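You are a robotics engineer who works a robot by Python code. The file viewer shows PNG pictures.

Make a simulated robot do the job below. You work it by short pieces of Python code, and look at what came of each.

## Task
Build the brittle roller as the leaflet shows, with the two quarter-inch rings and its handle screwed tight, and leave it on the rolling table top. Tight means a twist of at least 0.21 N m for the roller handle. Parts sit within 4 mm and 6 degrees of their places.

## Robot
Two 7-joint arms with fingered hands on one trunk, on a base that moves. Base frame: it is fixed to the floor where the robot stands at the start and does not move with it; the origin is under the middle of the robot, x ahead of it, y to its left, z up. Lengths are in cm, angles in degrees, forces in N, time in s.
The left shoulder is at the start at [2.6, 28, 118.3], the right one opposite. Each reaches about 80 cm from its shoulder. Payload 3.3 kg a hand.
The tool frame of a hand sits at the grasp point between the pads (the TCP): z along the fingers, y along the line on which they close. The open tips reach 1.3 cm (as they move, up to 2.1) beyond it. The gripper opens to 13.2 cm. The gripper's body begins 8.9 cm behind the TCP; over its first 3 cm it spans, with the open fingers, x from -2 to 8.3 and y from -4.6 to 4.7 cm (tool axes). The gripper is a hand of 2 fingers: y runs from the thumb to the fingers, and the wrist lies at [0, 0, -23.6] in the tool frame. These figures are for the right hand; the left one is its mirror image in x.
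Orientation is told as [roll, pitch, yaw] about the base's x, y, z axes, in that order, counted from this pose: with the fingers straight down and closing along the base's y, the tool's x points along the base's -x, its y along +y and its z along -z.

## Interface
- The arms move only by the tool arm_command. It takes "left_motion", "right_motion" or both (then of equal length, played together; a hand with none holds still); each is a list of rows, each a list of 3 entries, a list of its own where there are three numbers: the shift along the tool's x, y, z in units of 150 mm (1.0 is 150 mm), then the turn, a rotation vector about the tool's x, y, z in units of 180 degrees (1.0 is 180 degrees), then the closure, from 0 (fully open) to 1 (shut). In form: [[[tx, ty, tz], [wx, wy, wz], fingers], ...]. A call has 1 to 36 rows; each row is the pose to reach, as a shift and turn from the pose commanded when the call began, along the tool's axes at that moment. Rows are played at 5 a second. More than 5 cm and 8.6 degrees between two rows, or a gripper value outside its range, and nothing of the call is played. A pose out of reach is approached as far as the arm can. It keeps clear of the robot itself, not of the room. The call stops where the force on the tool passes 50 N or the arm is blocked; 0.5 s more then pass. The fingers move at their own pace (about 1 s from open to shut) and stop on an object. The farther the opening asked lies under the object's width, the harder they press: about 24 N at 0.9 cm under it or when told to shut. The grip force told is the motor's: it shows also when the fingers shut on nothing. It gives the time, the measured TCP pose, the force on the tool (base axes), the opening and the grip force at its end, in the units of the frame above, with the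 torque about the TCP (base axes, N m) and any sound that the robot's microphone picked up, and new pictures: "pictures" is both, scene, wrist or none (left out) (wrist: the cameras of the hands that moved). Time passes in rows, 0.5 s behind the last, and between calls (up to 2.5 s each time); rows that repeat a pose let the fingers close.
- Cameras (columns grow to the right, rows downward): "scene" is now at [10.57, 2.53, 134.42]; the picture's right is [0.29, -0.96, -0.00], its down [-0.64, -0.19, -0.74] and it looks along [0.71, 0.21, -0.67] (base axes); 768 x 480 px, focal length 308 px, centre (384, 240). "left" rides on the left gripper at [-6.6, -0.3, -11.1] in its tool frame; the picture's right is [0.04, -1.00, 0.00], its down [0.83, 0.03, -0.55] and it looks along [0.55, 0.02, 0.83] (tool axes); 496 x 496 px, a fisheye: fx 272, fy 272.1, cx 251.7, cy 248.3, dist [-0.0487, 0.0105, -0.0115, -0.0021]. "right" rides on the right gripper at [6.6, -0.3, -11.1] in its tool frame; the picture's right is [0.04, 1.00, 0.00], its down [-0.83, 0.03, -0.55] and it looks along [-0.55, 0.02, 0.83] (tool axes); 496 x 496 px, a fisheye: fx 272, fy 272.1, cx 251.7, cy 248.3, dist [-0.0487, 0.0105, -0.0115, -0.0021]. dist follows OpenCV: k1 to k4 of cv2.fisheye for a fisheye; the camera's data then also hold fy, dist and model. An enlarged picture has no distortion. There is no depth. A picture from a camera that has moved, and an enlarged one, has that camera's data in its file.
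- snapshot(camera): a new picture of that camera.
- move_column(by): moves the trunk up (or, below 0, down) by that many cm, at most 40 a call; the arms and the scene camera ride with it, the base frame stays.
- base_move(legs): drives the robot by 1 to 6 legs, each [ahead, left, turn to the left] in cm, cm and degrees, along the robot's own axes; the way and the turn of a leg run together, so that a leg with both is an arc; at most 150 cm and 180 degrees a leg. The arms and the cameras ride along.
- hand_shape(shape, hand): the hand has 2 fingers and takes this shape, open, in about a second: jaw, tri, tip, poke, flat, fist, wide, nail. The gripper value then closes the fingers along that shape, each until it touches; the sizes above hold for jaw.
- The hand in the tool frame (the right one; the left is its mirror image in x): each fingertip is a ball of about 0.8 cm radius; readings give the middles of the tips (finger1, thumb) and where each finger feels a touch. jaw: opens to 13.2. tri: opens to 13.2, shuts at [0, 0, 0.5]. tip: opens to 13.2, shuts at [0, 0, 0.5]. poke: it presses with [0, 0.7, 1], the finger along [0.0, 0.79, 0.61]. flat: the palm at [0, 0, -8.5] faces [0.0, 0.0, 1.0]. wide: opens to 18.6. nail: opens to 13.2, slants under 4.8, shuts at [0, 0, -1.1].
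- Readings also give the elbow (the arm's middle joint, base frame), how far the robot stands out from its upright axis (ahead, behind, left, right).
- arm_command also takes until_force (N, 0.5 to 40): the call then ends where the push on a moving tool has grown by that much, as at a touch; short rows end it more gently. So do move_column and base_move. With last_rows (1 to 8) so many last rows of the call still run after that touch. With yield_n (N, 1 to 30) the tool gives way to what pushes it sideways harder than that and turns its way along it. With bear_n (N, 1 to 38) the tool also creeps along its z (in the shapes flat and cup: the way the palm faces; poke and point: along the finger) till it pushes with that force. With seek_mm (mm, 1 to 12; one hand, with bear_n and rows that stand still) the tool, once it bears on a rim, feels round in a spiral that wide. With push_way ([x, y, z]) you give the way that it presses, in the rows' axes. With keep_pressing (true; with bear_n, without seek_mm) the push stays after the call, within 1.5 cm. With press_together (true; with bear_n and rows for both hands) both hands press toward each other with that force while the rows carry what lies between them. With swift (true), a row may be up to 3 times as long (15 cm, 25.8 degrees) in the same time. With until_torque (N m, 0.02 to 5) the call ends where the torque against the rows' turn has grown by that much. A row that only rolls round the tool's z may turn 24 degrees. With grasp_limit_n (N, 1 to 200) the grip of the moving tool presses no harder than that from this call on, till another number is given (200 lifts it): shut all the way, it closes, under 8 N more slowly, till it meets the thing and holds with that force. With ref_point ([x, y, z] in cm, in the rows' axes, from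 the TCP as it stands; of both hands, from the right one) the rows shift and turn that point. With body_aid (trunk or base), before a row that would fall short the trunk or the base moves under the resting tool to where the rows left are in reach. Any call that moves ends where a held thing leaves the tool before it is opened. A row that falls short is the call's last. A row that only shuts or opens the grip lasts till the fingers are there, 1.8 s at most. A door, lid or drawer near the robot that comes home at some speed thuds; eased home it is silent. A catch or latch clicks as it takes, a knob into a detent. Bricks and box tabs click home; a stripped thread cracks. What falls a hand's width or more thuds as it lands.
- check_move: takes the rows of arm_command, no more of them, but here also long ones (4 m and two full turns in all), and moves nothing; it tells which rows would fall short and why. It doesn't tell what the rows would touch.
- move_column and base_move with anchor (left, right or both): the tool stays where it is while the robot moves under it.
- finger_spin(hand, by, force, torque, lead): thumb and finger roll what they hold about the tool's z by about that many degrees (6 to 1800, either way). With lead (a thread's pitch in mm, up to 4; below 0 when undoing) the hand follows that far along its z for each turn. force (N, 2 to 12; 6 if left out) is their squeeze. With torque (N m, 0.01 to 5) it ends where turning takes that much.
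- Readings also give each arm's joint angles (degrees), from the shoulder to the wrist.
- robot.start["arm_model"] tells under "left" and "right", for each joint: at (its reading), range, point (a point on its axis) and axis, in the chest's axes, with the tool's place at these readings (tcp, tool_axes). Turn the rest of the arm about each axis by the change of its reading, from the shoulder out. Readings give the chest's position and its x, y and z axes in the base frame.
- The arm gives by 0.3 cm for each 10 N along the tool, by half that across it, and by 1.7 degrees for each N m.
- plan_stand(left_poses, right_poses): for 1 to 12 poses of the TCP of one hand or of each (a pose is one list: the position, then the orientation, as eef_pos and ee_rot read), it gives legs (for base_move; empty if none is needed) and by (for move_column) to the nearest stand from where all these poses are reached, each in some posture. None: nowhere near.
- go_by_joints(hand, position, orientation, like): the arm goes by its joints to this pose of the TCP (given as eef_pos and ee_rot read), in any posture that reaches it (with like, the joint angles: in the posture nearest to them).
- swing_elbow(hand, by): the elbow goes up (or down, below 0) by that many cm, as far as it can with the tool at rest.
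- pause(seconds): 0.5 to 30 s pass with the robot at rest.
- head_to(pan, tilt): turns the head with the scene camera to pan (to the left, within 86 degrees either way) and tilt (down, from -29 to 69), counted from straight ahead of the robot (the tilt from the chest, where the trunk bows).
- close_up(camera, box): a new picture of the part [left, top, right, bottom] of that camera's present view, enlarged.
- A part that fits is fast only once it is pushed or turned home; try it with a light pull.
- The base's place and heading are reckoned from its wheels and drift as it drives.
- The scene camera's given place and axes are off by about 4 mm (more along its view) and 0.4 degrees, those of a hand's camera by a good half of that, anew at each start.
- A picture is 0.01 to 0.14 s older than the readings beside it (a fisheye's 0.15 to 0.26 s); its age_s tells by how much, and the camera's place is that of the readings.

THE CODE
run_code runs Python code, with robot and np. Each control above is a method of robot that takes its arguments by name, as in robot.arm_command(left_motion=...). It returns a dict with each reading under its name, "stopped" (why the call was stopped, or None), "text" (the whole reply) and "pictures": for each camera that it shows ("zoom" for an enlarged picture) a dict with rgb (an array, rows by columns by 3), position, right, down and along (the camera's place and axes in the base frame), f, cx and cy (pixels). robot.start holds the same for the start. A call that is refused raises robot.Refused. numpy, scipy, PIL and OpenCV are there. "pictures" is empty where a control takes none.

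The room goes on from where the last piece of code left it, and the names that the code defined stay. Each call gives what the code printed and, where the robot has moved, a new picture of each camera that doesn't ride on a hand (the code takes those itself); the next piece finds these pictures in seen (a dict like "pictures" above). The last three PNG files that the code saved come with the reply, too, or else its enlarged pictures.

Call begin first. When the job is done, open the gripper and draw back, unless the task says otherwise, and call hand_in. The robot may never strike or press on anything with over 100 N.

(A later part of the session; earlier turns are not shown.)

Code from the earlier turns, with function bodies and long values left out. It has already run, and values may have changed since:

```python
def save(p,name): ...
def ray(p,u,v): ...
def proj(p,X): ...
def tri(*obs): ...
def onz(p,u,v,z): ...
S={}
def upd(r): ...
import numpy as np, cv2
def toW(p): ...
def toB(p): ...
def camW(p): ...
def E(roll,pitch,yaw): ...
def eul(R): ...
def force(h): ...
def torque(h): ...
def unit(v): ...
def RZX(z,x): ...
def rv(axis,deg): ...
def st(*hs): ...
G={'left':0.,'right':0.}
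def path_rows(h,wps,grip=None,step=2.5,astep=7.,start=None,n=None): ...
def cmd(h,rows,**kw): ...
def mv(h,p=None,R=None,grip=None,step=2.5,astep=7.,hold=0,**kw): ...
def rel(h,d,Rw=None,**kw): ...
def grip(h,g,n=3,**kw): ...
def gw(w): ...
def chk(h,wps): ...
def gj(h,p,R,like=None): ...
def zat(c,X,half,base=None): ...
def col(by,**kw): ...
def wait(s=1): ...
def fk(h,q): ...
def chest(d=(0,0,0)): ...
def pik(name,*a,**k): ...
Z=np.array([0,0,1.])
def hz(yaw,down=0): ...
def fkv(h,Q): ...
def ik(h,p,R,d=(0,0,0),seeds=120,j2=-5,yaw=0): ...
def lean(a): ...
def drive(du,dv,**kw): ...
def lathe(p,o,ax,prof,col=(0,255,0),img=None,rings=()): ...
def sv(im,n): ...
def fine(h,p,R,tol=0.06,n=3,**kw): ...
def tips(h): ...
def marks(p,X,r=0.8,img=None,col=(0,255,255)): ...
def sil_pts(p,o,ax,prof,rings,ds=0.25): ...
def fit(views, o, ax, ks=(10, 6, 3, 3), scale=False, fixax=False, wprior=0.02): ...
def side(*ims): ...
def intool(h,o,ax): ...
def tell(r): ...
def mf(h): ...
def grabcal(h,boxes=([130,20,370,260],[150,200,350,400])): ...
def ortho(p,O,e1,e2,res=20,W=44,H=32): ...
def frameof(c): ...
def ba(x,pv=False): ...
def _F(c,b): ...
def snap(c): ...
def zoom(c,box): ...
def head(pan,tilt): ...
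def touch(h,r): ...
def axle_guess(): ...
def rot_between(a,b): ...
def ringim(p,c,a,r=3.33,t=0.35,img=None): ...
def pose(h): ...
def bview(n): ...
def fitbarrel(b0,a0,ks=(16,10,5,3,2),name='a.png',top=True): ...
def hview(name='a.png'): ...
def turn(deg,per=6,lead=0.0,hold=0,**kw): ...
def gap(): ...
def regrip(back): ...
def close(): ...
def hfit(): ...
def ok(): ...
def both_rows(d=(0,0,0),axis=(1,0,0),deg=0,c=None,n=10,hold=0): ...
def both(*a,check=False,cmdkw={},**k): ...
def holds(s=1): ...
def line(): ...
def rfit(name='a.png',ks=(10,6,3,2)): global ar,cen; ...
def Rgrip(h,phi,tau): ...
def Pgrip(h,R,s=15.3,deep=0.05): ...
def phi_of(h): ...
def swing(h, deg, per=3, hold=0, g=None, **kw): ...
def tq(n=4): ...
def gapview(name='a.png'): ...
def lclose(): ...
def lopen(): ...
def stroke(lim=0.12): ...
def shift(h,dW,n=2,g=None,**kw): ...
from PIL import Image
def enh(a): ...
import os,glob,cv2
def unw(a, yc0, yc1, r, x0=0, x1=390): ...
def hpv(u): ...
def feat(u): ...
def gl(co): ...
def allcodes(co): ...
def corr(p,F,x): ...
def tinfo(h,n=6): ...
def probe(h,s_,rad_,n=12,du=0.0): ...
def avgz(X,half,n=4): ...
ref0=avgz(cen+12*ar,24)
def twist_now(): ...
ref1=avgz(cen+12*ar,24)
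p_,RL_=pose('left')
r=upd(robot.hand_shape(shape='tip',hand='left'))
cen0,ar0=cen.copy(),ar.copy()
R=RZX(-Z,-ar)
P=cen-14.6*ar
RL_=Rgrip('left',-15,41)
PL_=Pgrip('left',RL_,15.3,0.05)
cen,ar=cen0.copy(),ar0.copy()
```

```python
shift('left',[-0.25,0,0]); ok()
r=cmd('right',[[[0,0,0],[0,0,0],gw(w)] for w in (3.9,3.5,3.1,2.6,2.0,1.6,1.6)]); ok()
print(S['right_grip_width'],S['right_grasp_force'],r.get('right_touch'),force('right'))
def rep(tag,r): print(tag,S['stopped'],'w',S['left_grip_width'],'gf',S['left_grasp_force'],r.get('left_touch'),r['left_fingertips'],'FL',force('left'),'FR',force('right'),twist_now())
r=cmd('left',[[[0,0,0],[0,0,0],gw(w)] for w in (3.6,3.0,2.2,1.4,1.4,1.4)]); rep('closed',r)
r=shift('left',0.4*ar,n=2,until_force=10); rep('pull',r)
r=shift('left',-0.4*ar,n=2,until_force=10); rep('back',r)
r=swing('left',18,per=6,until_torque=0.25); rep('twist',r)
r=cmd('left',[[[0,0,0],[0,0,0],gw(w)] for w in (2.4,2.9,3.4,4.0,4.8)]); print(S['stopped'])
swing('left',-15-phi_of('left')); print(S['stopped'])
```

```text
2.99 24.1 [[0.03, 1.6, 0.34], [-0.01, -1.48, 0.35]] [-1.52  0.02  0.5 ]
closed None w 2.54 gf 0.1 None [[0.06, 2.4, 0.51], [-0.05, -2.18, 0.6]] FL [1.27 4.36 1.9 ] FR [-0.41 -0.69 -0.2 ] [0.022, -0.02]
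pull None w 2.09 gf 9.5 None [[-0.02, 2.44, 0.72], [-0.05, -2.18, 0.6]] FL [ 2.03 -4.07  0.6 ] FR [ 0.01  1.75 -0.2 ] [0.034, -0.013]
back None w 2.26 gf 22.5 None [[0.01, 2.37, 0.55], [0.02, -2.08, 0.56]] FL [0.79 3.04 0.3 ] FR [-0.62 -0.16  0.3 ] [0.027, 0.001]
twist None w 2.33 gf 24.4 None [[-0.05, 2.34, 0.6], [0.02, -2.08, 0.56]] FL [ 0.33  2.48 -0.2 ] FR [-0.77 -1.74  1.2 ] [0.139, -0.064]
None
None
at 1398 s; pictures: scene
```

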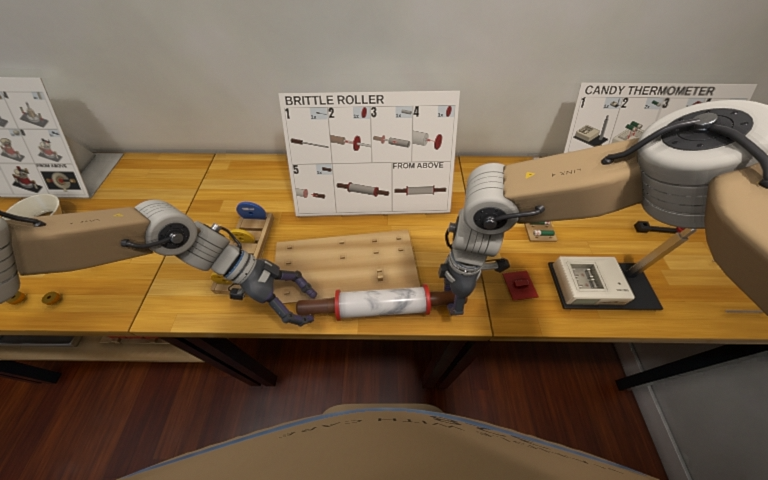

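```python
ref2=avgz(cen+12*ar,24)
Image.fromarray(np.clip(np.vstack([ref1[90:390],ref2[90:390]])*1.8,0,255).astype(np.uint8)).save('cmp.png')
rfit(); cen1,ar1=cen.copy(),ar.copy(); cen,ar=cen0.copy(),ar0.copy()
```

```text
fit o [ 46.66 -22.65  91.41] ax [-0.0642, 0.9979, 0.0001] scale 1.000 med res 0.22
left s 15.29 tips from axis [ 0.15  0.01 -0.28] in tool [-0.16 -0.22  0.18]
right s -14.63 tips from axis [-0.03 -0.   -0.05] in tool [0.   0.03 0.05]
at 1398 s; pictures: cmp.png, a.png
```

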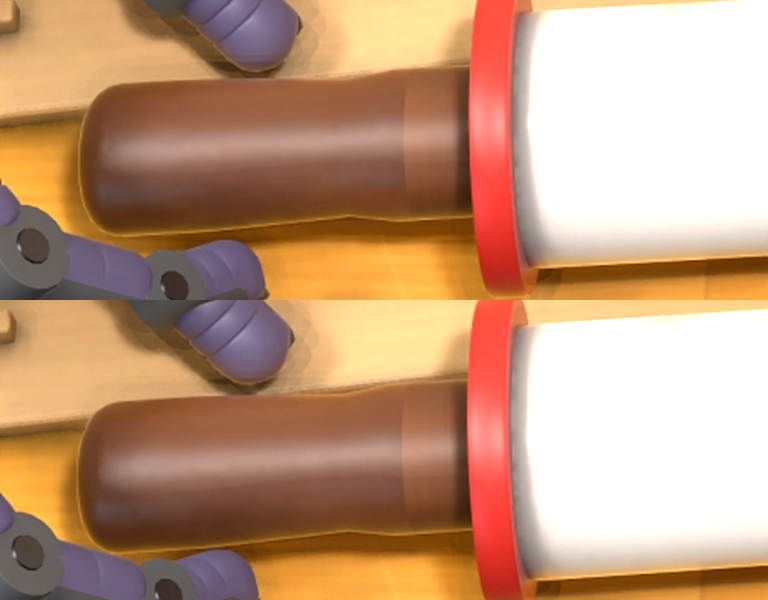

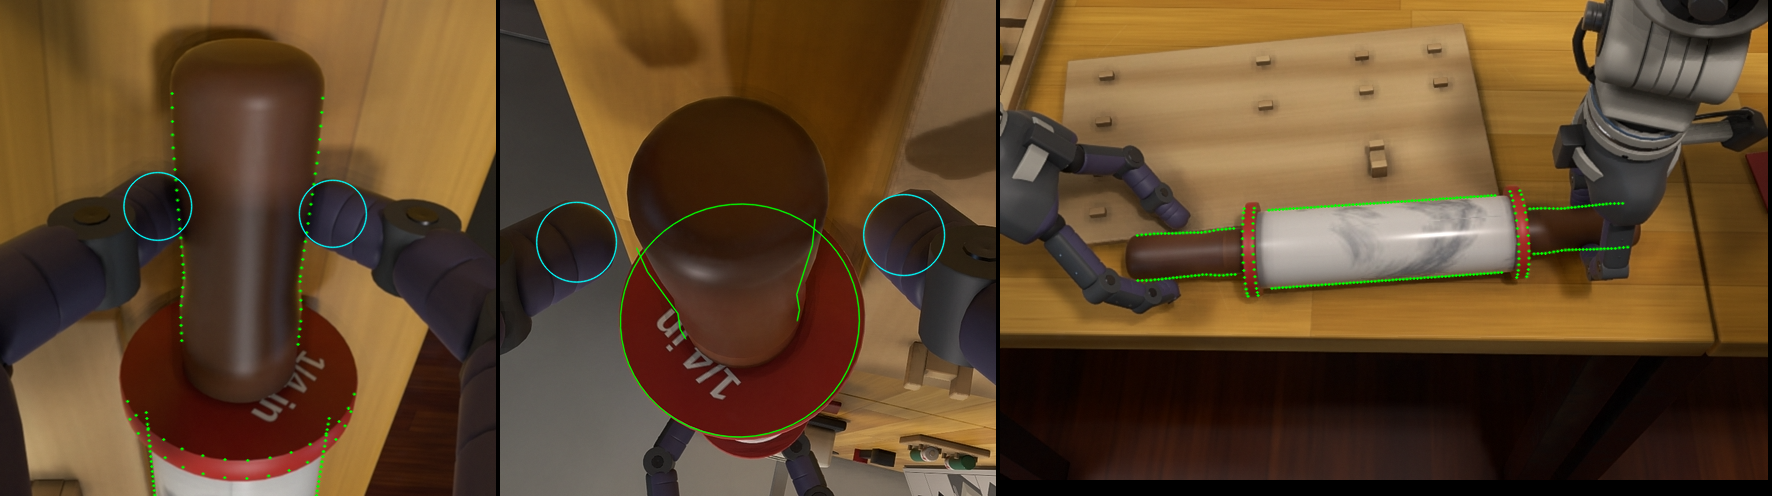

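```python
def collar(img):
    a=img.astype(float)
    red=(a[...,0]>110)&(a[...,1]<60)
    ys,xs=np.nonzero(red); yc=(ys.min()+ys.max())/2; row=np.nonzero(red[int(yc)])[0]; x0=row.min()
    rr=(ys.max()-ys.min())/2*1.6/3.3
    th=np.arange(-75,76,1.0); out=[]
    for (xa,xb) in((x0-55,x0-22),(x0-125,x0-75)):
        yy=yc+rr*np.sin(np.radians(th))+ (x0-(xa+xb)/2)*0.055
        X,Y=np.meshgrid(np.arange(xa,xb),yy)
        u=cv2.remap(a.astype(np.float32),X.astype(np.float32),Y.astype(np.float32),cv2.INTER_LINEAR).mean(1)
        out.append(u[:,0]-u[:,2])
    return th,out
def plotc(imgs,name='cmp.png'):
    from PIL import ImageDraw
    im=Image.new('RGB',(900,600),'white'); d=ImageDraw.Draw(im)
    for img,c in zip(imgs,('red','green','blue','black','orange','purple')):
        th,o=collar(img)
        for k in (0,1): d.line([(450+t*5.5,290+300*k-(v-15)*6) for t,v in zip(th,o[k])],fill=c,width=2)
    for t in range(-70,71,10): d.line([(450+t*5.5,0),(450+t*5.5,600)],fill='#dddddd'); d.text((450+t*5.5,2),str(t),fill='black')
    im.save(name)
plotc([ref0,ref1,ref2])
```

```text
at 1398 s; pictures: cmp.png
```

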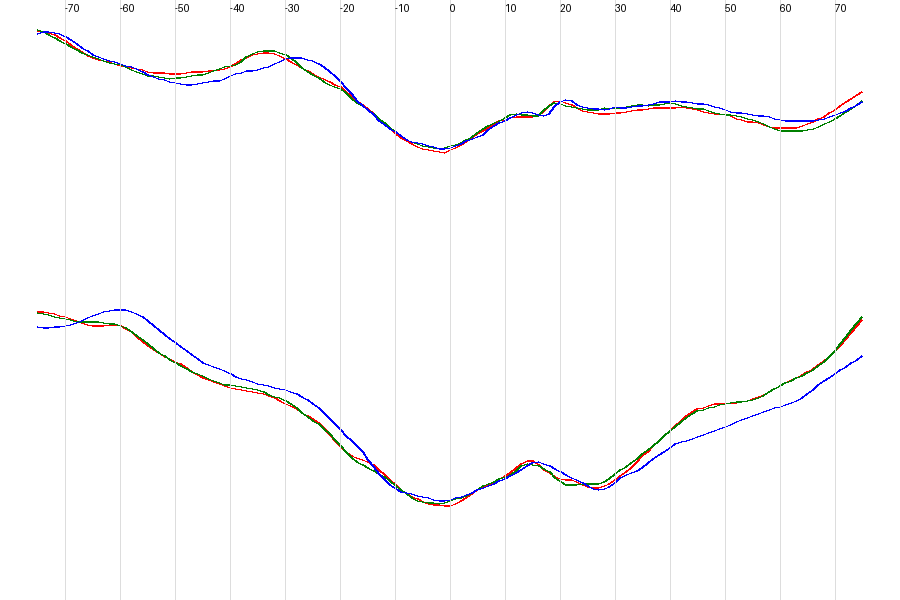

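```python
def barrel(img):
    a=img.astype(float)
    red=(a[...,0]>110)&(a[...,1]<60)
    ys,xs=np.nonzero(red); yc=(ys.min()+ys.max())/2; row=np.nonzero(red[int(yc)])[0]; x0=row.min()
    rr=(ys.max()-ys.min())/2*2.73/3.3
    th=np.arange(-85,40,0.5); xs=np.arange(x0+60,x0+290)
    Y=yc+rr*np.sin(np.radians(th))[:,None]-(xs-x0-20)[None,:]*0.05; X=np.broadcast_to(xs[None,:],Y.shape)
    return cv2.remap(a.astype(np.float32),X.astype(np.float32),Y.astype(np.float32),cv2.INTER_LINEAR)
Image.fromarray(cv2.resize(np.clip((np.hstack([barrel(x) for x in (ref0,ref1,ref2)])-110)*2.8,0,255).astype(np.uint8),None,fx=2,fy=2)).save('cmp.png')
```

```text
at 1398 s; pictures: cmp.png
```

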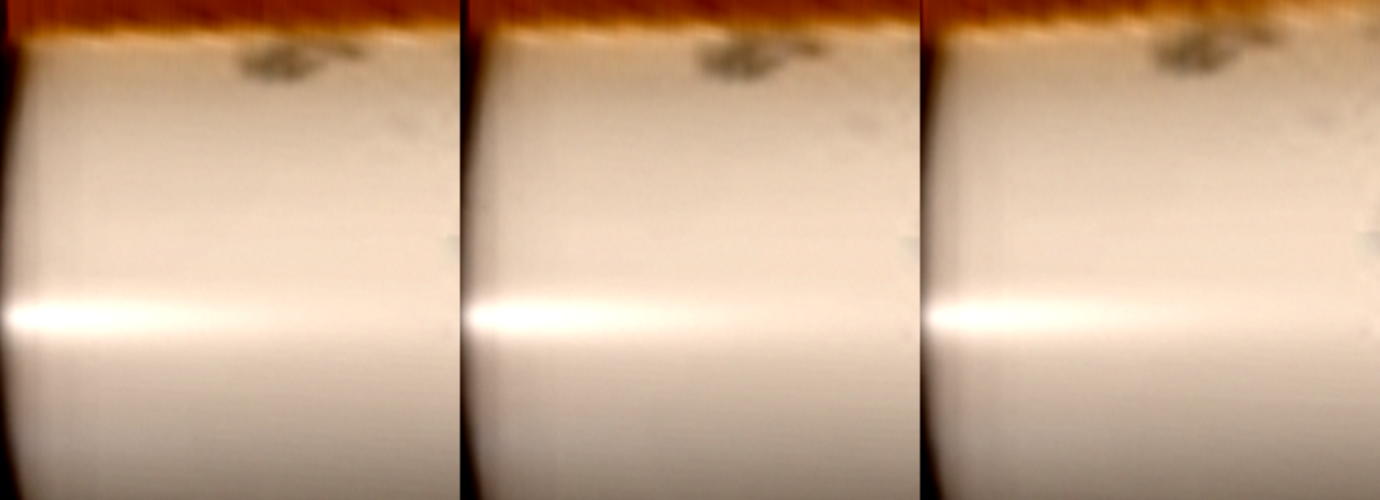

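```python
refs=[ref1,ref2]
def qstroke(thr,deg=24,per=6,phi0=-15,g=1.2,deep=0.05,s_=15.3):
    global cen,ar,cen0,ar0
    RL_=Rgrip('left',phi0,41); mv('left',Pgrip('left',RL_,s_,deep),RL_); ok()
    r=cmd('left',[[[0,0,0],[0,0,0],gw(w)] for w in (3.6,3.0,2.2,g,g,g)]); rep('closed',r); ok()
    for i in range(4):
        if S['left_grasp_force']>20: break
        r=wait(0.5); rep(' wait',r)
    r=swing('left',deg,per=per,until_torque=thr); s=S['stopped']; rep('twist to %.1f'%phi_of('left'),r)
    r=wait(0.5); rep(' +0.5s',r)
    r=cmd('left',[[[0,0,0],[0,0,0],gw(w)] for w in (2.4,2.9,3.4,4.0,4.8)])
    swing('left',phi0-phi_of('left'))
    refs.append(avgz(cen+12*ar,24,3))
    return s
cen=np.array([46.68,-22.62,91.2]); ar=unit(np.array([-0.060,0.998,0])); nf=np.cross(ar,Z); cen0,ar0=cen.copy(),ar.copy()
qstroke(0.2)
plotc(refs[-3:])
```

```text
closed None w 2.14 gf 0.1 None [[-0.03, 2.57, 0.67], [0.02, -2.09, 0.56]] FL [2.25 3.38 1.2 ] FR [ 0.34 -0.48  0.3 ] [-0.023, 0.015]
 wait None w 2.19 gf 0.1 None [[-0.03, 2.57, 0.67], [0.02, -2.09, 0.56]] FL [1.03 1.84 1.2 ] FR [ 0.45 -0.96  0.7 ] [-0.008, 0.029]
 wait None w 2.01 gf 0.1 None [[-0.03, 2.57, 0.67], [0.02, -2.09, 0.56]] FL [2.44 1.33 1.7 ] FR [ 2.07 -1.24  1.2 ] [-0.026, 0.042]
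 wait None w 2.21 gf 23.8 None [[-0.01, 2.43, 0.71], [0.04, -2.14, 0.62]] FL [-0.11 -0.5   0.  ] FR [0.98 0.99 0.9 ] [0.005, 0.019]
STOPPED: stopped in row 3 (left hand): the torque grew by the amount asked; the commanded pose is now the measured one
twist to -5.9 stopped in row 3 (left hand): the torque grew by the amount asked; the commanded pose is now the measured one w 2.36 gf 24.1 None [[-0.03, 2.27, 0.68], [0.01, -2.25, 0.52]] FL [ 0.39 -0.61  0.4 ] FR [-1.23  1.42  1.7 ] [-0.071, -0.011]
 +0.5s None w 2.35 gf 24.6 None [[-0.03, 2.27, 0.68], [0.01, -2.25, 0.52]] FL [ 0.11  0.5  -0.1 ] FR [-0.07 -0.41  0.3 ] [-0.062, -0.014]
at 1407 s; pictures: scene, cmp.png
```

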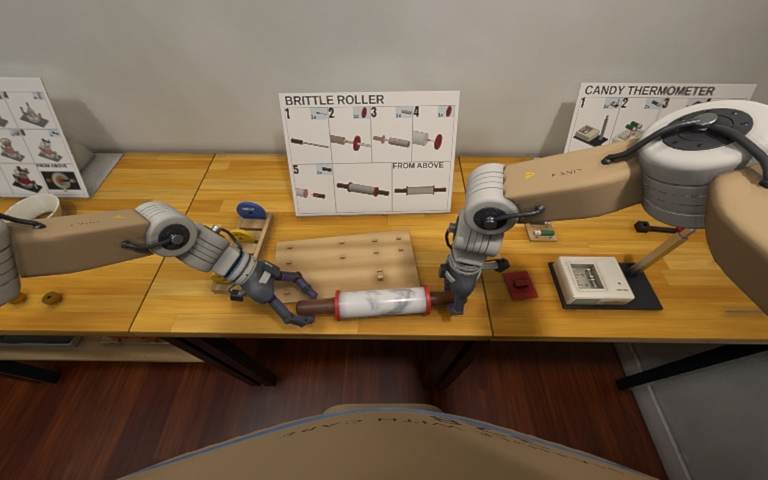

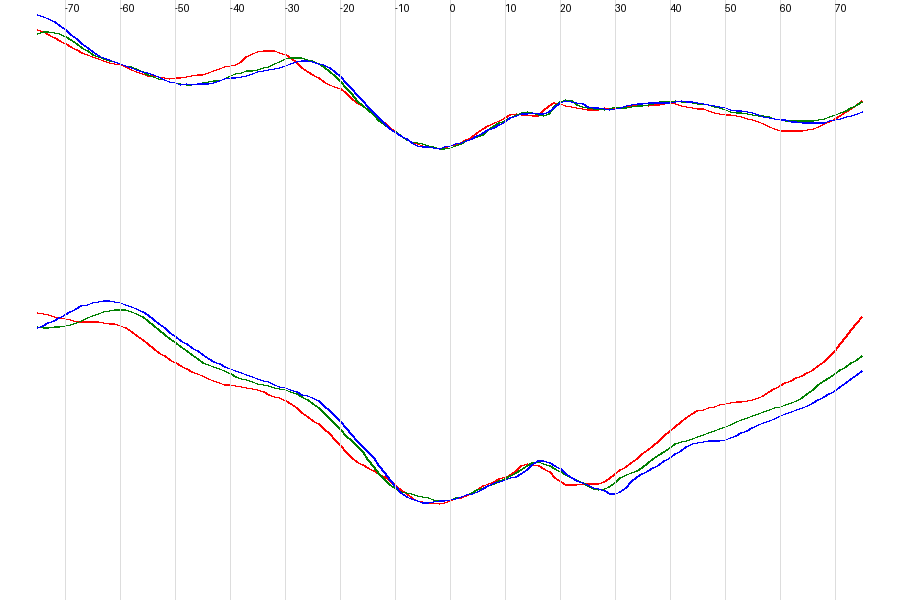

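```python
r=swing('left',18,per=6,until_torque=0.1); print('free swing',S['stopped'])
swing('left',-15-phi_of('left'))
def pushes(n=4,deg=7,per=3.5,phi0=-15,g=1.2,deep=0.05,s_=15.3,goal=0.24,tau=41):
    RL_=Rgrip('left',phi0,tau); mv('left',Pgrip('left',RL_,s_,deep),RL_); ok()
    r=cmd('left',[[[0,0,0],[0,0,0],gw(w)] for w in (3.6,3.0,2.2,g,g,g)]); rep('closed',r); ok()
    for i in range(6):
        if S['left_grasp_force']>20: break
        r=wait(0.5); rep(' wait',r)
    for i in range(n):
        r=swing('left',deg,per=per,until_torque=0.35); rep('to %.1f'%phi_of('left'),r)
        if S['stopped'] or twist_now()[0]>goal: break
    r=wait(0.5); rep(' +0.5s',r)
    r=wait(0.5); rep(' +1.0s',r)
    r=cmd('left',[[[0,0,0],[0,0,0],gw(w)] for w in (2.4,2.9,3.4,4.0,4.8)])
    swing('left',phi0-phi_of('left'))
    refs.append(avgz(cen+12*ar,24,3))
pushes()
plotc(refs[-3:])
```

```text
free swing None
closed None w 2.02 gf 0.1 None [[0.04, 2.49, 0.69], [0.03, -2.15, 0.64]] FL [1.16 1.89 2.  ] FR [-0.59 -0.83  0.2 ] [-0.027, 0.014]
 wait None w 2.11 gf 0.0 None [[-0.02, 2.43, 0.74], [-0.02, -2.11, 0.62]] FL [ 1.47  1.1  -1.4 ] FR [0.3  0.19 0.4 ] [0.001, 0.002]
 wait None w 1.96 gf 17.5 None [[-0.02, 2.43, 0.74], [0.02, -2.14, 0.56]] FL [ 0.55  1.5  -1.1 ] FR [-0.48 -0.34 -0.5 ] [0.058, -0.029]
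 wait None w 2.08 gf 23.1 None [[-0.02, 2.43, 0.74], [-0.01, -2.14, 0.55]] FL [ 0.25  0.33 -0.3 ] FR [-0.26 -0.1  -0.1 ] [0.022, -0.042]
to -8.4 None w 2.11 gf 24.1 None [[0.08, 2.29, 0.64], [-0.01, -2.14, 0.55]] FL [-0.32 -1.72  0.2 ] FR [-1.68  0.41  0.3 ] [0.218, -0.112]
to -1.5 None w 2.19 gf 24.4 None [[0.0, 2.2, 0.64], [0.02, -1.98, 0.6]] FL [-0.49 -1.86  0.3 ] FR [-1.16 -0.15 -0.4 ] [0.196, -0.121]
to 5.4 None w 2.19 gf 23.4 None [[-0.05, 2.15, 0.5], [0.02, -1.74, 0.46]] FL [ 0.13 -0.93 -0.6 ] FR [0.54 0.97 0.6 ] [0.062, -0.058]
to 12.5 None w 2.04 gf 23.2 None [[0.03, 1.84, 0.5], [0.02, -1.6, 0.49]] FL [-0.69 -0.57 -1.1 ] FR [0.27 0.86 0.5 ] [0.073, -0.112]
 +0.5s None w 1.9 gf 20.5 None [[-0.05, 1.81, 0.43], [-0.02, -1.4, 0.4]] FL [-0.73 -1.65 -1.9 ] FR [ 0.26  1.09 -0.6 ] [-0.01, -0.018]
 +1.0s None w 1.64 gf 4.8 None [[-0.06, 1.72, 0.48], [0.04, -1.27, 0.4]] FL [-0.22 -0.01 -0.4 ] FR [-0.41  1.05 -0.9 ] [-0.031, -0.022]
at 1425 s; pictures: scene, cmp.png
```

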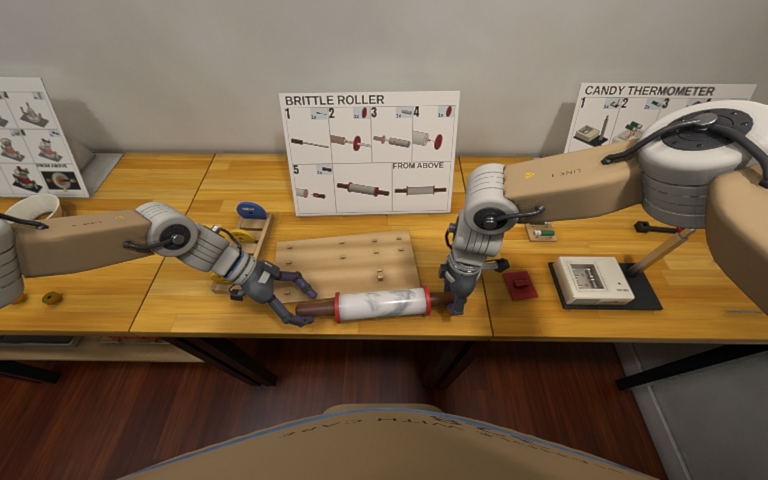

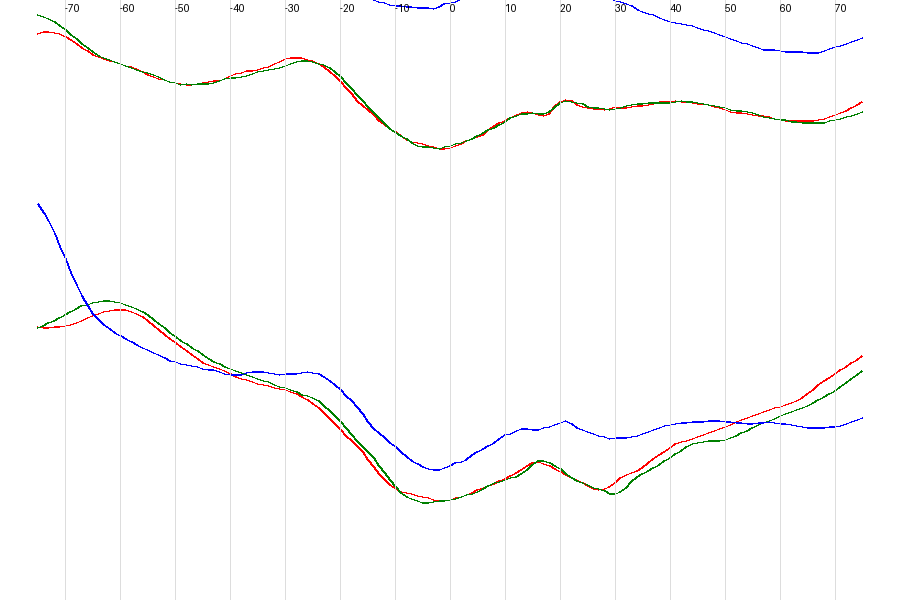

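```python
st('left','right')
rfit(); print(cen,ar)
Image.fromarray(np.clip(np.vstack([refs[-2],refs[-1]])*1.5,0,255).astype(np.uint8)).save('cmp.png')
```

```text
left p [45.96 -7.1  91.29] x [0.211, -0.739, 0.64] z [-0.157, -0.672, -0.724] F [ 0.35 -0.7   0.7 ] T [ 0.01 -0.02  0.  ] w 4.8 gf 0.1 q [63.3, 36.7, -103.7, 73.7, -37.6, 27.5, -42.8]
right p [ 47.44 -37.21  91.62] x [0.054, -0.999, -0.003] z [0.001, 0.003, -1.0] F [-0.26  2.63 -0.4 ] T [ 0.01 -0.02  0.07] w 2.9 gf 24.2 q [82.8, 8.8, -121.8, 83.6, -56.3, -4.0, -17.5]
fit o [ 46.28 -22.62  91.4 ] ax [-0.0826, 0.9966, 0.0061] scale 1.000 med res 0.24
left s 15.12 tips from axis [ 0.86  0.07 -0.56] in tool [-0.23 -0.97  0.22]
right s -14.64 tips from axis [-0.01 -0.   -0.06] in tool [0.   0.01 0.06]
[ 46.28 -22.62  91.4 ] [-0.08  1.    0.01]
at 1425 s; pictures: a.png, cmp.png
```

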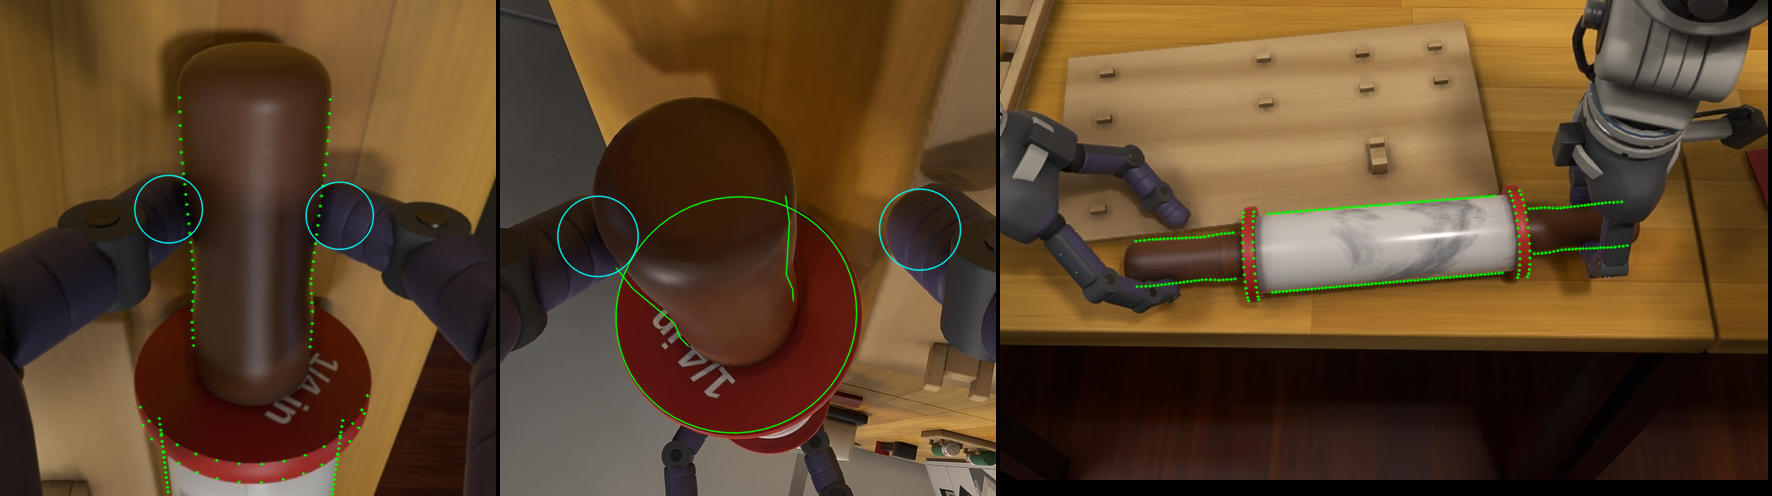

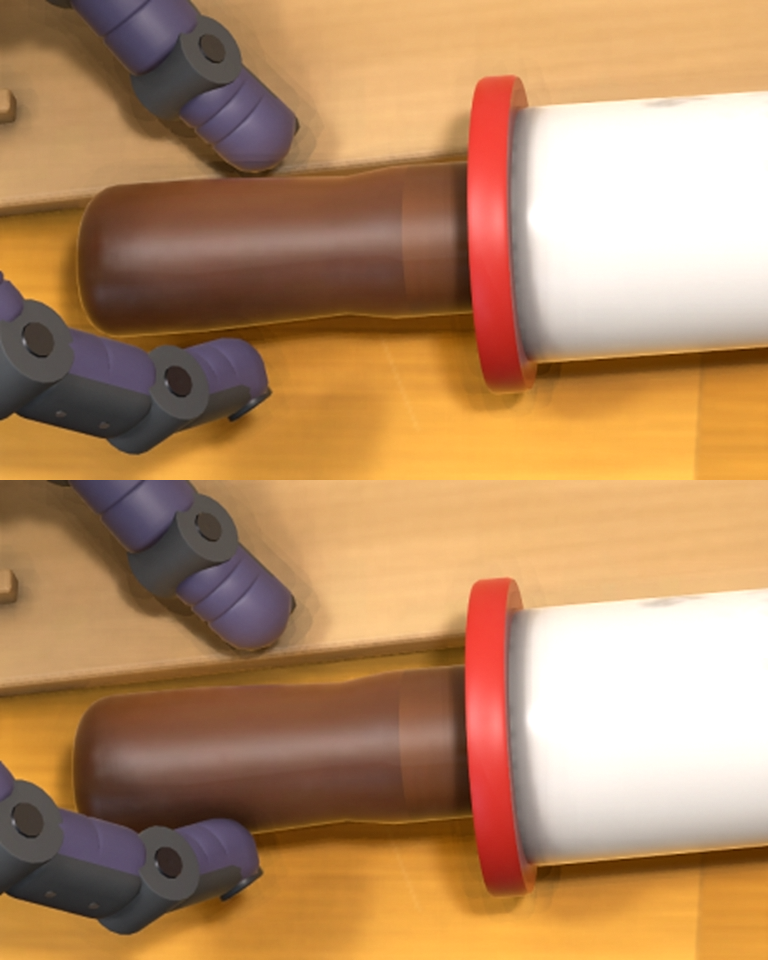

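```python
def setgeo():
    global cen,ar,nf,cen0,ar0
    ar=unit(np.array([ar[0],ar[1],0.0])); cen[2]=91.2; nf=np.cross(ar,Z); cen0,ar0=cen.copy(),ar.copy()
setgeo()
def collar(img):
    a=img.astype(float)
    red=(a[...,0]>110)&(a[...,1]<0.42*a[...,0]); red[:,:430]=False
    ys,xs=np.nonzero(red); yc=(ys.min()+ys.max())/2; row=np.nonzero(red[int(yc)])[0]; x0=row.min()
    rr=(ys.max()-ys.min())/2*1.6/3.3
    th=np.arange(-75,76,1.0); out=[]
    for (xa,xb) in((x0-55,x0-22),(x0-125,x0-75)):
        yy=yc+rr*np.sin(np.radians(th))+ (x0-(xa+xb)/2)*0.055
        X,Y=np.meshgrid(np.arange(xa,xb),yy)
        u=cv2.remap(a.astype(np.float32),X.astype(np.float32),Y.astype(np.float32),cv2.INTER_LINEAR).mean(1)
        out.append(u[:,0]-u[:,2])
    return th,out
pushes(n=2,deep=-0.05,goal=0.27)
plotc(refs[-3:])
rfit(); cen1,ar1=cen.copy(),ar.copy(); cen,ar=cen0.copy(),ar0.copy()
```

```text
closed None w 2.26 gf 0.0 None [[-0.02, 2.51, 0.69], [-0.02, -2.15, 0.65]] FL [1.37 2.13 0.9 ] FR [0.23 0.77 0.3 ] [0.008, 0.018]
 wait None w 2.0 gf 0.0 None [[-0.02, 2.51, 0.69], [-0.02, -2.15, 0.65]] FL [1.59 1.38 0.7 ] FR [ 0.94  0.9  -0.2 ] [-0.014, -0.008]
 wait None w 2.07 gf 18.1 None [[-0.02, 2.51, 0.69], [-0.02, -2.18, 0.62]] FL [1.04 1.62 0.2 ] FR [ 0.86 -0.27  0.4 ] [-0.042, 0.031]
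 wait None w 2.16 gf 24.6 None [[0.06, 2.43, 0.67], [0.02, -2.09, 0.59]] FL [-0.3  -0.19  0.4 ] FR [ 0.86  0.71 -0.2 ] [-0.073, -0.009]
to -8.1 None w 2.25 gf 24.3 None [[0.01, 2.39, 0.61], [0.02, -2.09, 0.59]] FL [ 1.32  0.51 -1.1 ] FR [-1.3   0.03  0.  ] [-0.042, 0.057]
to -1.1 None w 2.25 gf 24.1 None [[-0.03, 2.31, 0.54], [0.02, -2.09, 0.59]] FL [ 0.55  0.74 -0.1 ] FR [-2.34  0.16  0.7 ] [0.193, -0.059]
 +0.5s None w 2.25 gf 23.6 None [[-0.03, 2.31, 0.54], [0.02, -2.09, 0.59]] FL [ 1.12  0.82 -0.4 ] FR [-0.98 -0.    1.4 ] [0.134, -0.055]
 +1.0s None w 2.25 gf 23.8 None [[-0.03, 2.31, 0.54], [0.02, -2.09, 0.59]] FL [1.1  1.26 1.5 ] FR [-1.44  0.2   0.3 ] [0.164, -0.036]
fit o [ 46.36 -22.65  91.09] ax [-0.0929, 0.9956, -0.0146] scale 1.000 med res 0.31
left s 15.29 tips from axis [0.01 0.   0.23] in tool [ 0.14  0.05 -0.17]
right s -14.70 tips from axis [ 0.01 -0.   -0.06] in tool [ 0.   -0.01  0.07]
at 1437 s; pictures: scene, cmp.png, a.png
```

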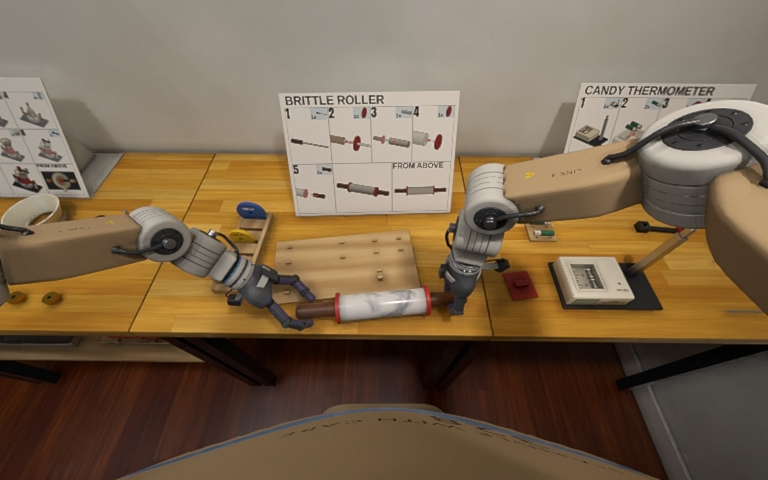

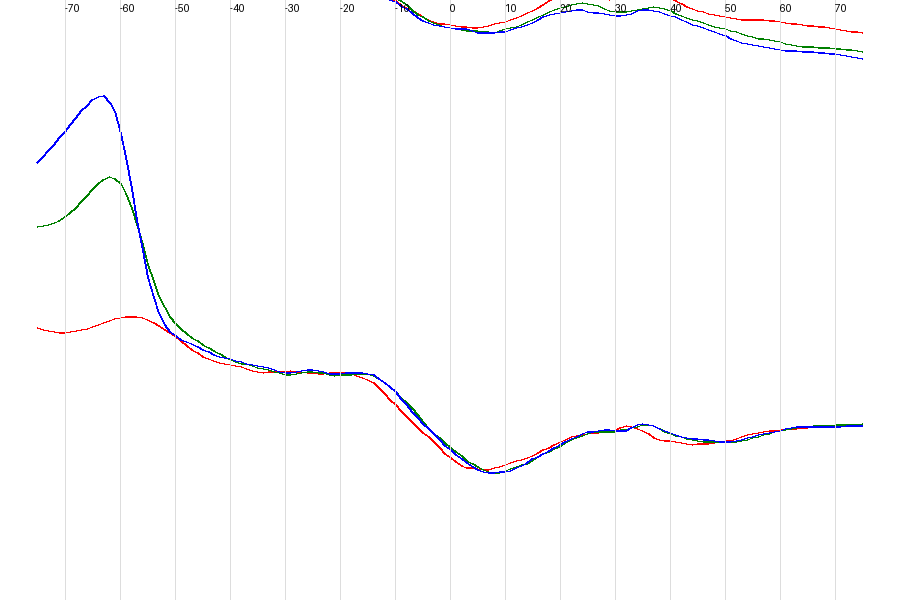

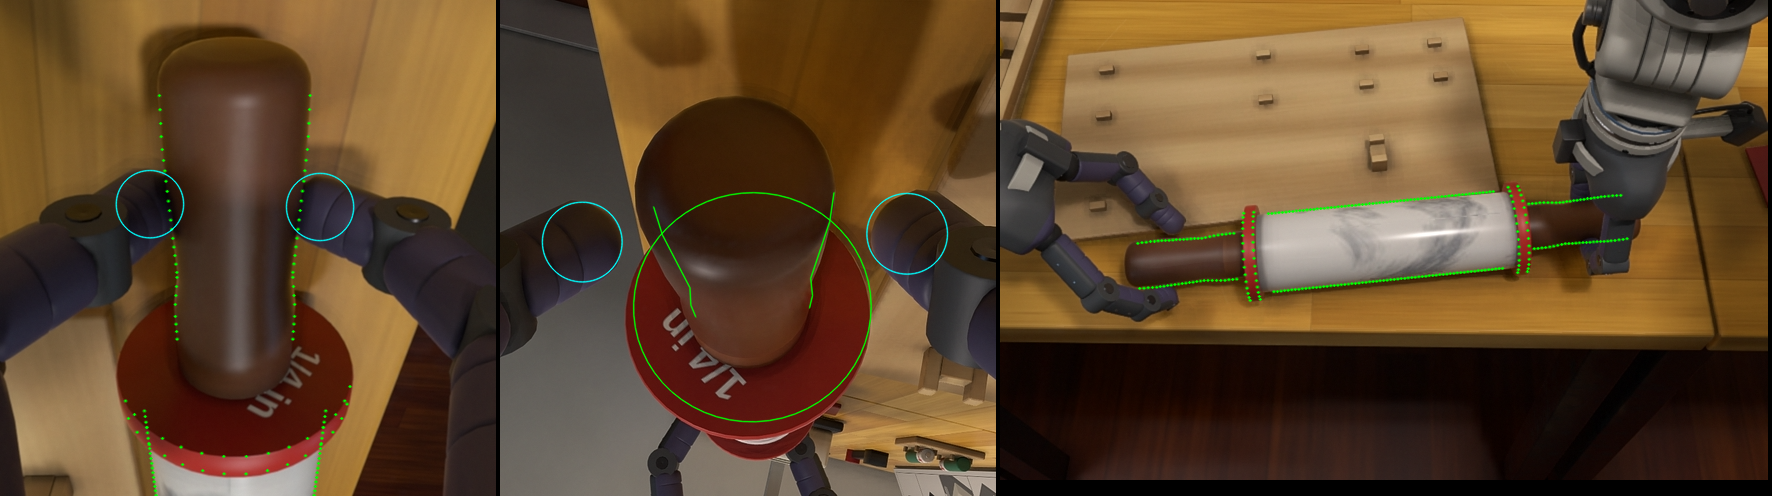

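```python
def collar(img):
    a=img.astype(float)
    red=(a[...,0]-a[...,1]>85)&(a[...,0]>2.4*a[...,1]); red[:,:430]=False
    red=cv2.morphologyEx(red.astype(np.uint8),cv2.MORPH_OPEN,np.ones((5,5),np.uint8))
    n,lab,stt,_=cv2.connectedComponentsWithStats(red); k=1+np.argmax(stt[1:,4]); x0,y0,w_,h_=stt[k,:4]
    yc=y0+h_/2; rr=h_/2*1.6/3.3
    th=np.arange(-75,76,1.0); out=[]
    for (xa,xb) in((x0-55,x0-22),(x0-125,x0-75)):
        yy=yc+rr*np.sin(np.radians(th))+ (x0-(xa+xb)/2)*0.07
        X,Y=np.meshgrid(np.arange(xa,xb),yy)
        u=cv2.remap(a.astype(np.float32),X.astype(np.float32),Y.astype(np.float32),cv2.INTER_LINEAR).mean(1)
        out.append(u[:,0]-u[:,2])
    return th,out
cen=(cen+cen1)/2; ar=ar+ar1; setgeo()
s=qstroke(0.27,deg=20,per=4,deep=0.0)
s=qstroke(0.27,deg=20,per=4,deep=0.0)
plotc(refs[-6:])
rfit(); cen1,ar1=cen.copy(),ar.copy(); cen,ar=cen0.copy(),ar0.copy()
```

```text
closed None w 2.37 gf 0.1 None [[0.06, 2.29, 0.63], [0.01, -2.25, 0.63]] FL [ 1.74  0.98 -0.1 ] FR [-0.34  0.48  0.3 ] [-0.049, 0.075]
 wait None w 2.07 gf 10.8 None [[0.03, 2.33, 0.65], [0.01, -2.25, 0.63]] FL [0.8  0.08 0.4 ] FR [1.37 0.38 0.6 ] [-0.027, 0.063]
 wait None w 2.21 gf 24.1 None [[0.03, 2.33, 0.65], [0.03, -2.04, 0.47]] FL [ 1.57 -0.15 -0.7 ] FR [ 0.19 -0.3  -0.8 ] [-0.085, 0.006]
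twist to 4.3 None w 2.32 gf 23.7 None [[-0.04, 2.28, 0.62], [0.03, -2.04, 0.47]] FL [-0.22 -1.   -0.1 ] FR [-0.99  0.98 -0.9 ] [0.157, -0.081]
 +0.5s None w 2.32 gf 24.4 None [[-0.04, 2.28, 0.62], [0.03, -2.04, 0.47]] FL [-0.26 -1.09  0.3 ] FR [ 0.09 -0.04 -0.3 ] [0.074, -0.013]
closed None w 1.99 gf 0.1 None [[-0.05, 2.47, 0.71], [0.04, -2.16, 0.6]] FL [ 0.67  2.76 -0.4 ] FR [0.69 0.57 0.3 ] [0.023, 0.043]
 wait None w 2.23 gf 24.3 None [[-0.01, 2.32, 0.52], [0.03, -2.13, 0.59]] FL [1.04 0.63 0.4 ] FR [ 0.68 -0.19  0.5 ] [-0.0, 0.024]
twist to 4.9 None w 2.24 gf 24.1 None [[-0.01, 2.32, 0.52], [0.03, -2.13, 0.59]] FL [-0.19  0.3   0.3 ] FR [ 0.8 -0.9 -0.5] [0.004, 0.016]
 +0.5s None w 2.23 gf 24.4 None [[-0.01, 2.32, 0.52], [0.03, -2.13, 0.59]] FL [ 0.18 -0.08  0.5 ] FR [ 0.79 -1.44  0.6 ] [-0.054, -0.021]
fit o [ 46.32 -22.74  91.22] ax [-0.0851, 0.9964, 0.0058] scale 1.000 med res 0.24
left s 15.35 tips from axis [-0.29 -0.02 -0.44] in tool [-0.33  0.17  0.37]
right s -14.71 tips from axis [-0.04 -0.   -0.06] in tool [0.   0.04 0.06]
at 1459 s; pictures: scene, cmp.png, a.png
```

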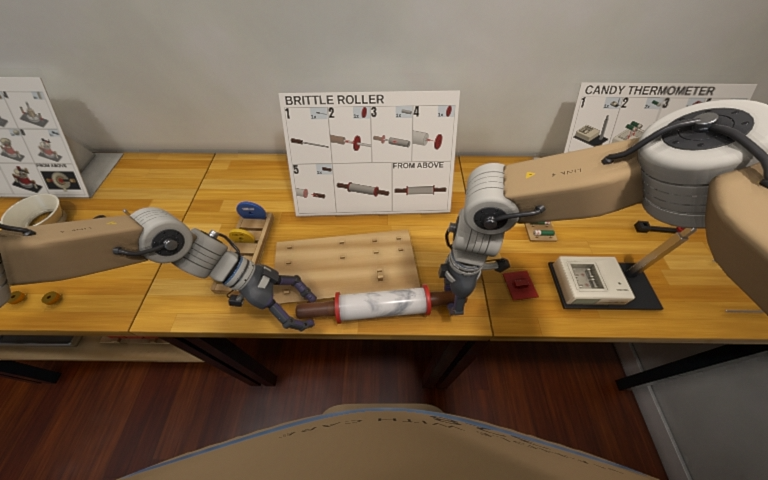

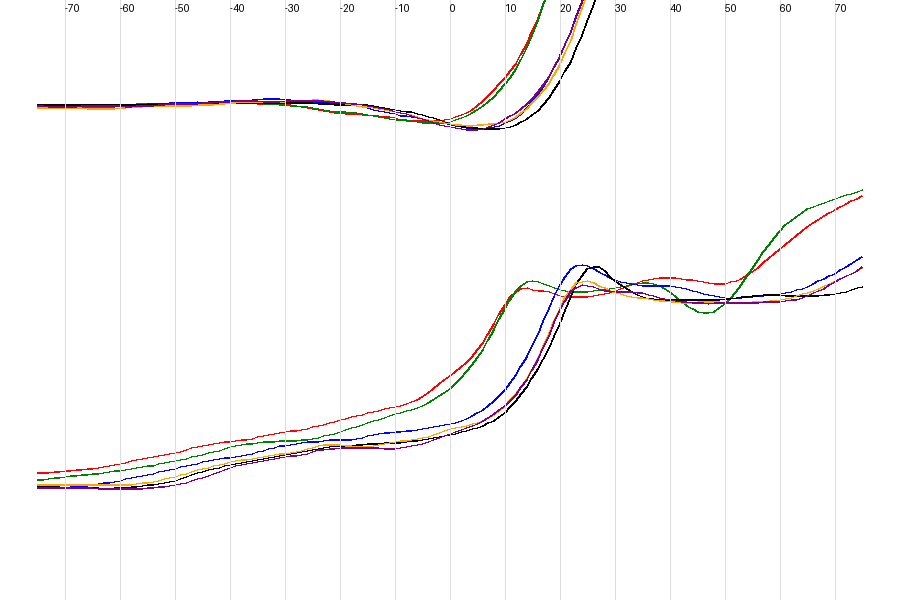

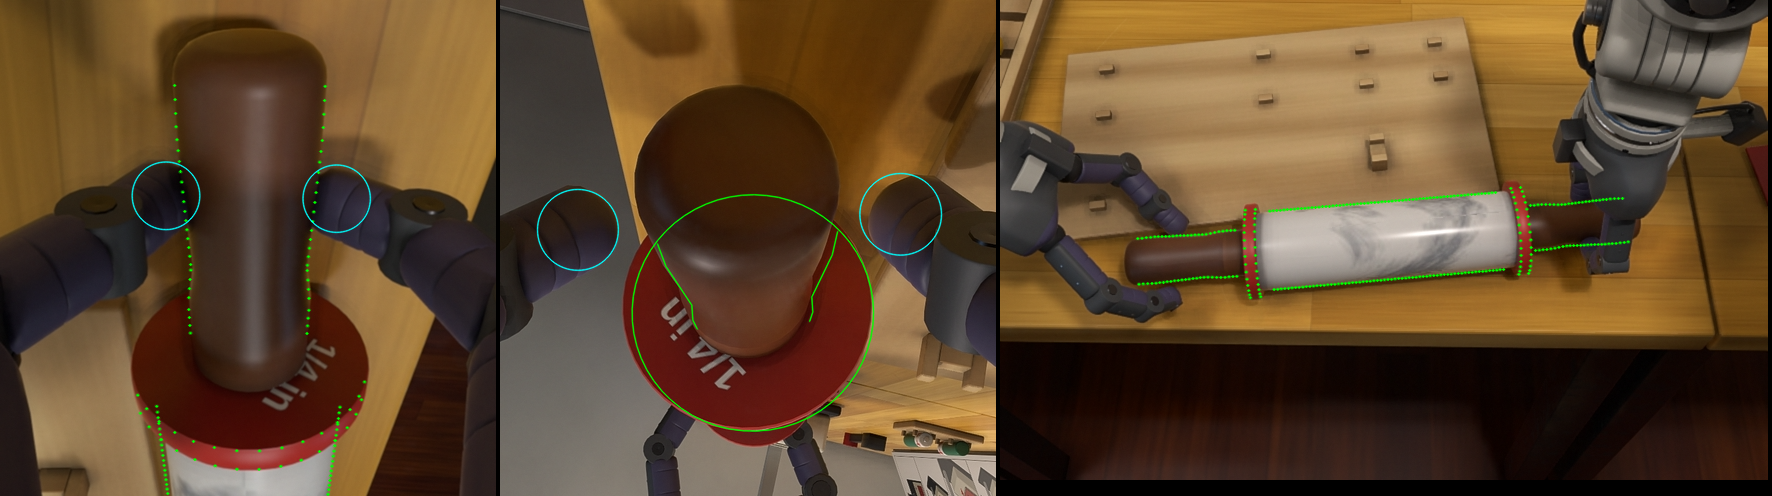

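```python
def ringbox(img):
    a=img.astype(float)
    red=(a[...,0]>80)&(a[...,1]<0.36*a[...,0])&(a[...,2]>0.6*a[...,1]); red[:,:430]=False
    red=cv2.morphologyEx(red.astype(np.uint8),cv2.MORPH_CLOSE,np.ones((9,9),np.uint8))
    n,lab,stt,_=cv2.connectedComponentsWithStats(red); k=1+np.argmax(stt[1:,4]); return stt[k,:4]
def collar(img):
    a=img.astype(float); x0,y0,w_,h_=ringbox(img)
    yc=y0+h_/2; rr=h_/2*1.6/3.3
    th=np.arange(-75,76,1.0); out=[]
    for (xa,xb) in((x0-55,x0-22),(x0-125,x0-75)):
        yy=yc+rr*np.sin(np.radians(th))+ (x0-(xa+xb)/2)*0.07
        X,Y=np.meshgrid(np.arange(xa,xb),yy)
        u=cv2.remap(a.astype(np.float32),X.astype(np.float32),Y.astype(np.float32),cv2.INTER_LINEAR).mean(1)
        out.append(u[:,0]-u[:,2])
    return th,out
print([ringbox(x).tolist() for x in refs])
plotc(refs[-7:][:1]+refs[-5:])
def strips(imgs,name='cmp2.png'):
    o=[]
    for im in imgs:
        x0,y0,w_,h_=ringbox(im); yc=int(y0+h_/2)
        o.append(np.clip((im[yc-90:yc+100,x0-180:x0+5]-25)*3.0,0,255).astype(np.uint8))
    Image.fromarray(np.hstack(o)).save(name)
strips(refs)
```

```text
[[469, 230, 51, 143], [468, 89, 52, 297], [468, 232, 52, 146], [467, 253, 54, 153], [470, 218, 55, 165], [470, 229, 55, 150], [469, 225, 55, 152]]
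at 1459 s; pictures: cmp.png, cmp2.png
```

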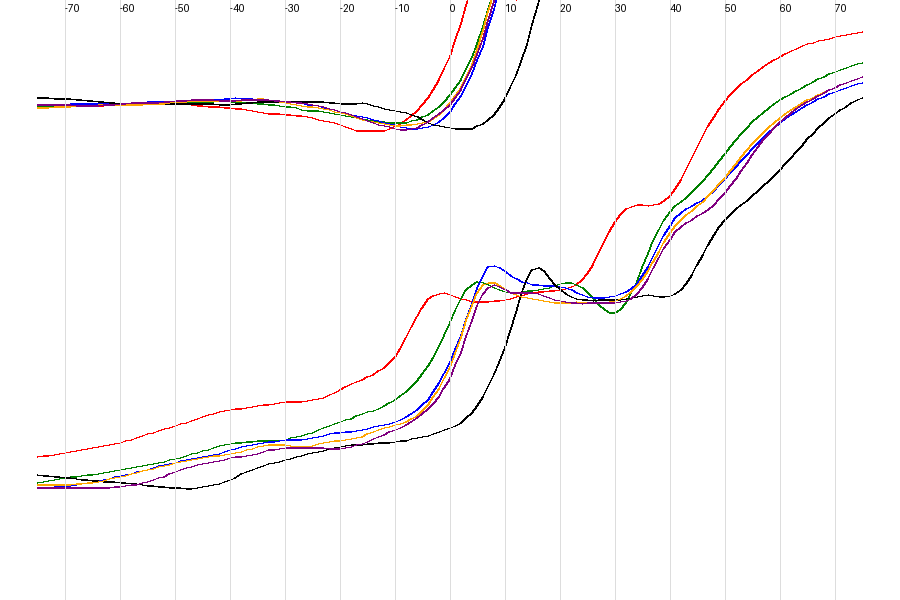

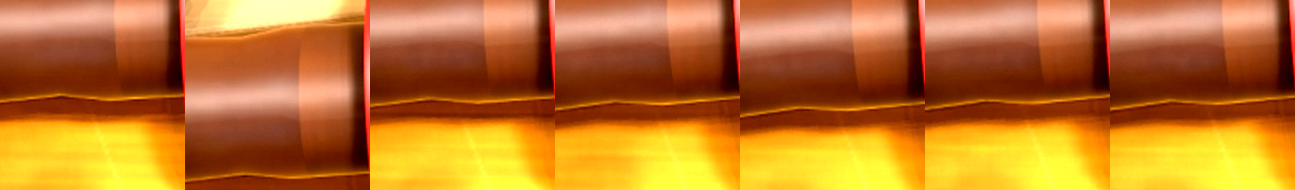

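```python
def ringbox(img):
    a=img.astype(float)
    red=(a[...,0]>70)&(a[...,1]<0.40*a[...,0])&(a[...,2]>0.65*a[...,1]); red[:,:440]=False
    red=cv2.morphologyEx(red.astype(np.uint8),cv2.MORPH_OPEN,np.ones((5,5),np.uint8))
    n,lab,stt,_=cv2.connectedComponentsWithStats(red); ks=[k for k in range(1,n) if stt[k,4]>1200]
    ys,xs=np.nonzero(np.isin(lab,ks)); return np.array([xs.min(),ys.min(),np.ptp(xs),np.ptp(ys)])
print([ringbox(x).tolist() for x in refs])
plotc(refs[1:])
strips(refs)
```

```text
[[469, 74, 49, 294], [467, 87, 51, 293], [467, 79, 51, 296], [464, 102, 55, 299], [468, 78, 55, 300], [468, 75, 55, 300], [467, 73, 55, 301]]
at 1459 s; pictures: cmp.png, cmp2.png
```

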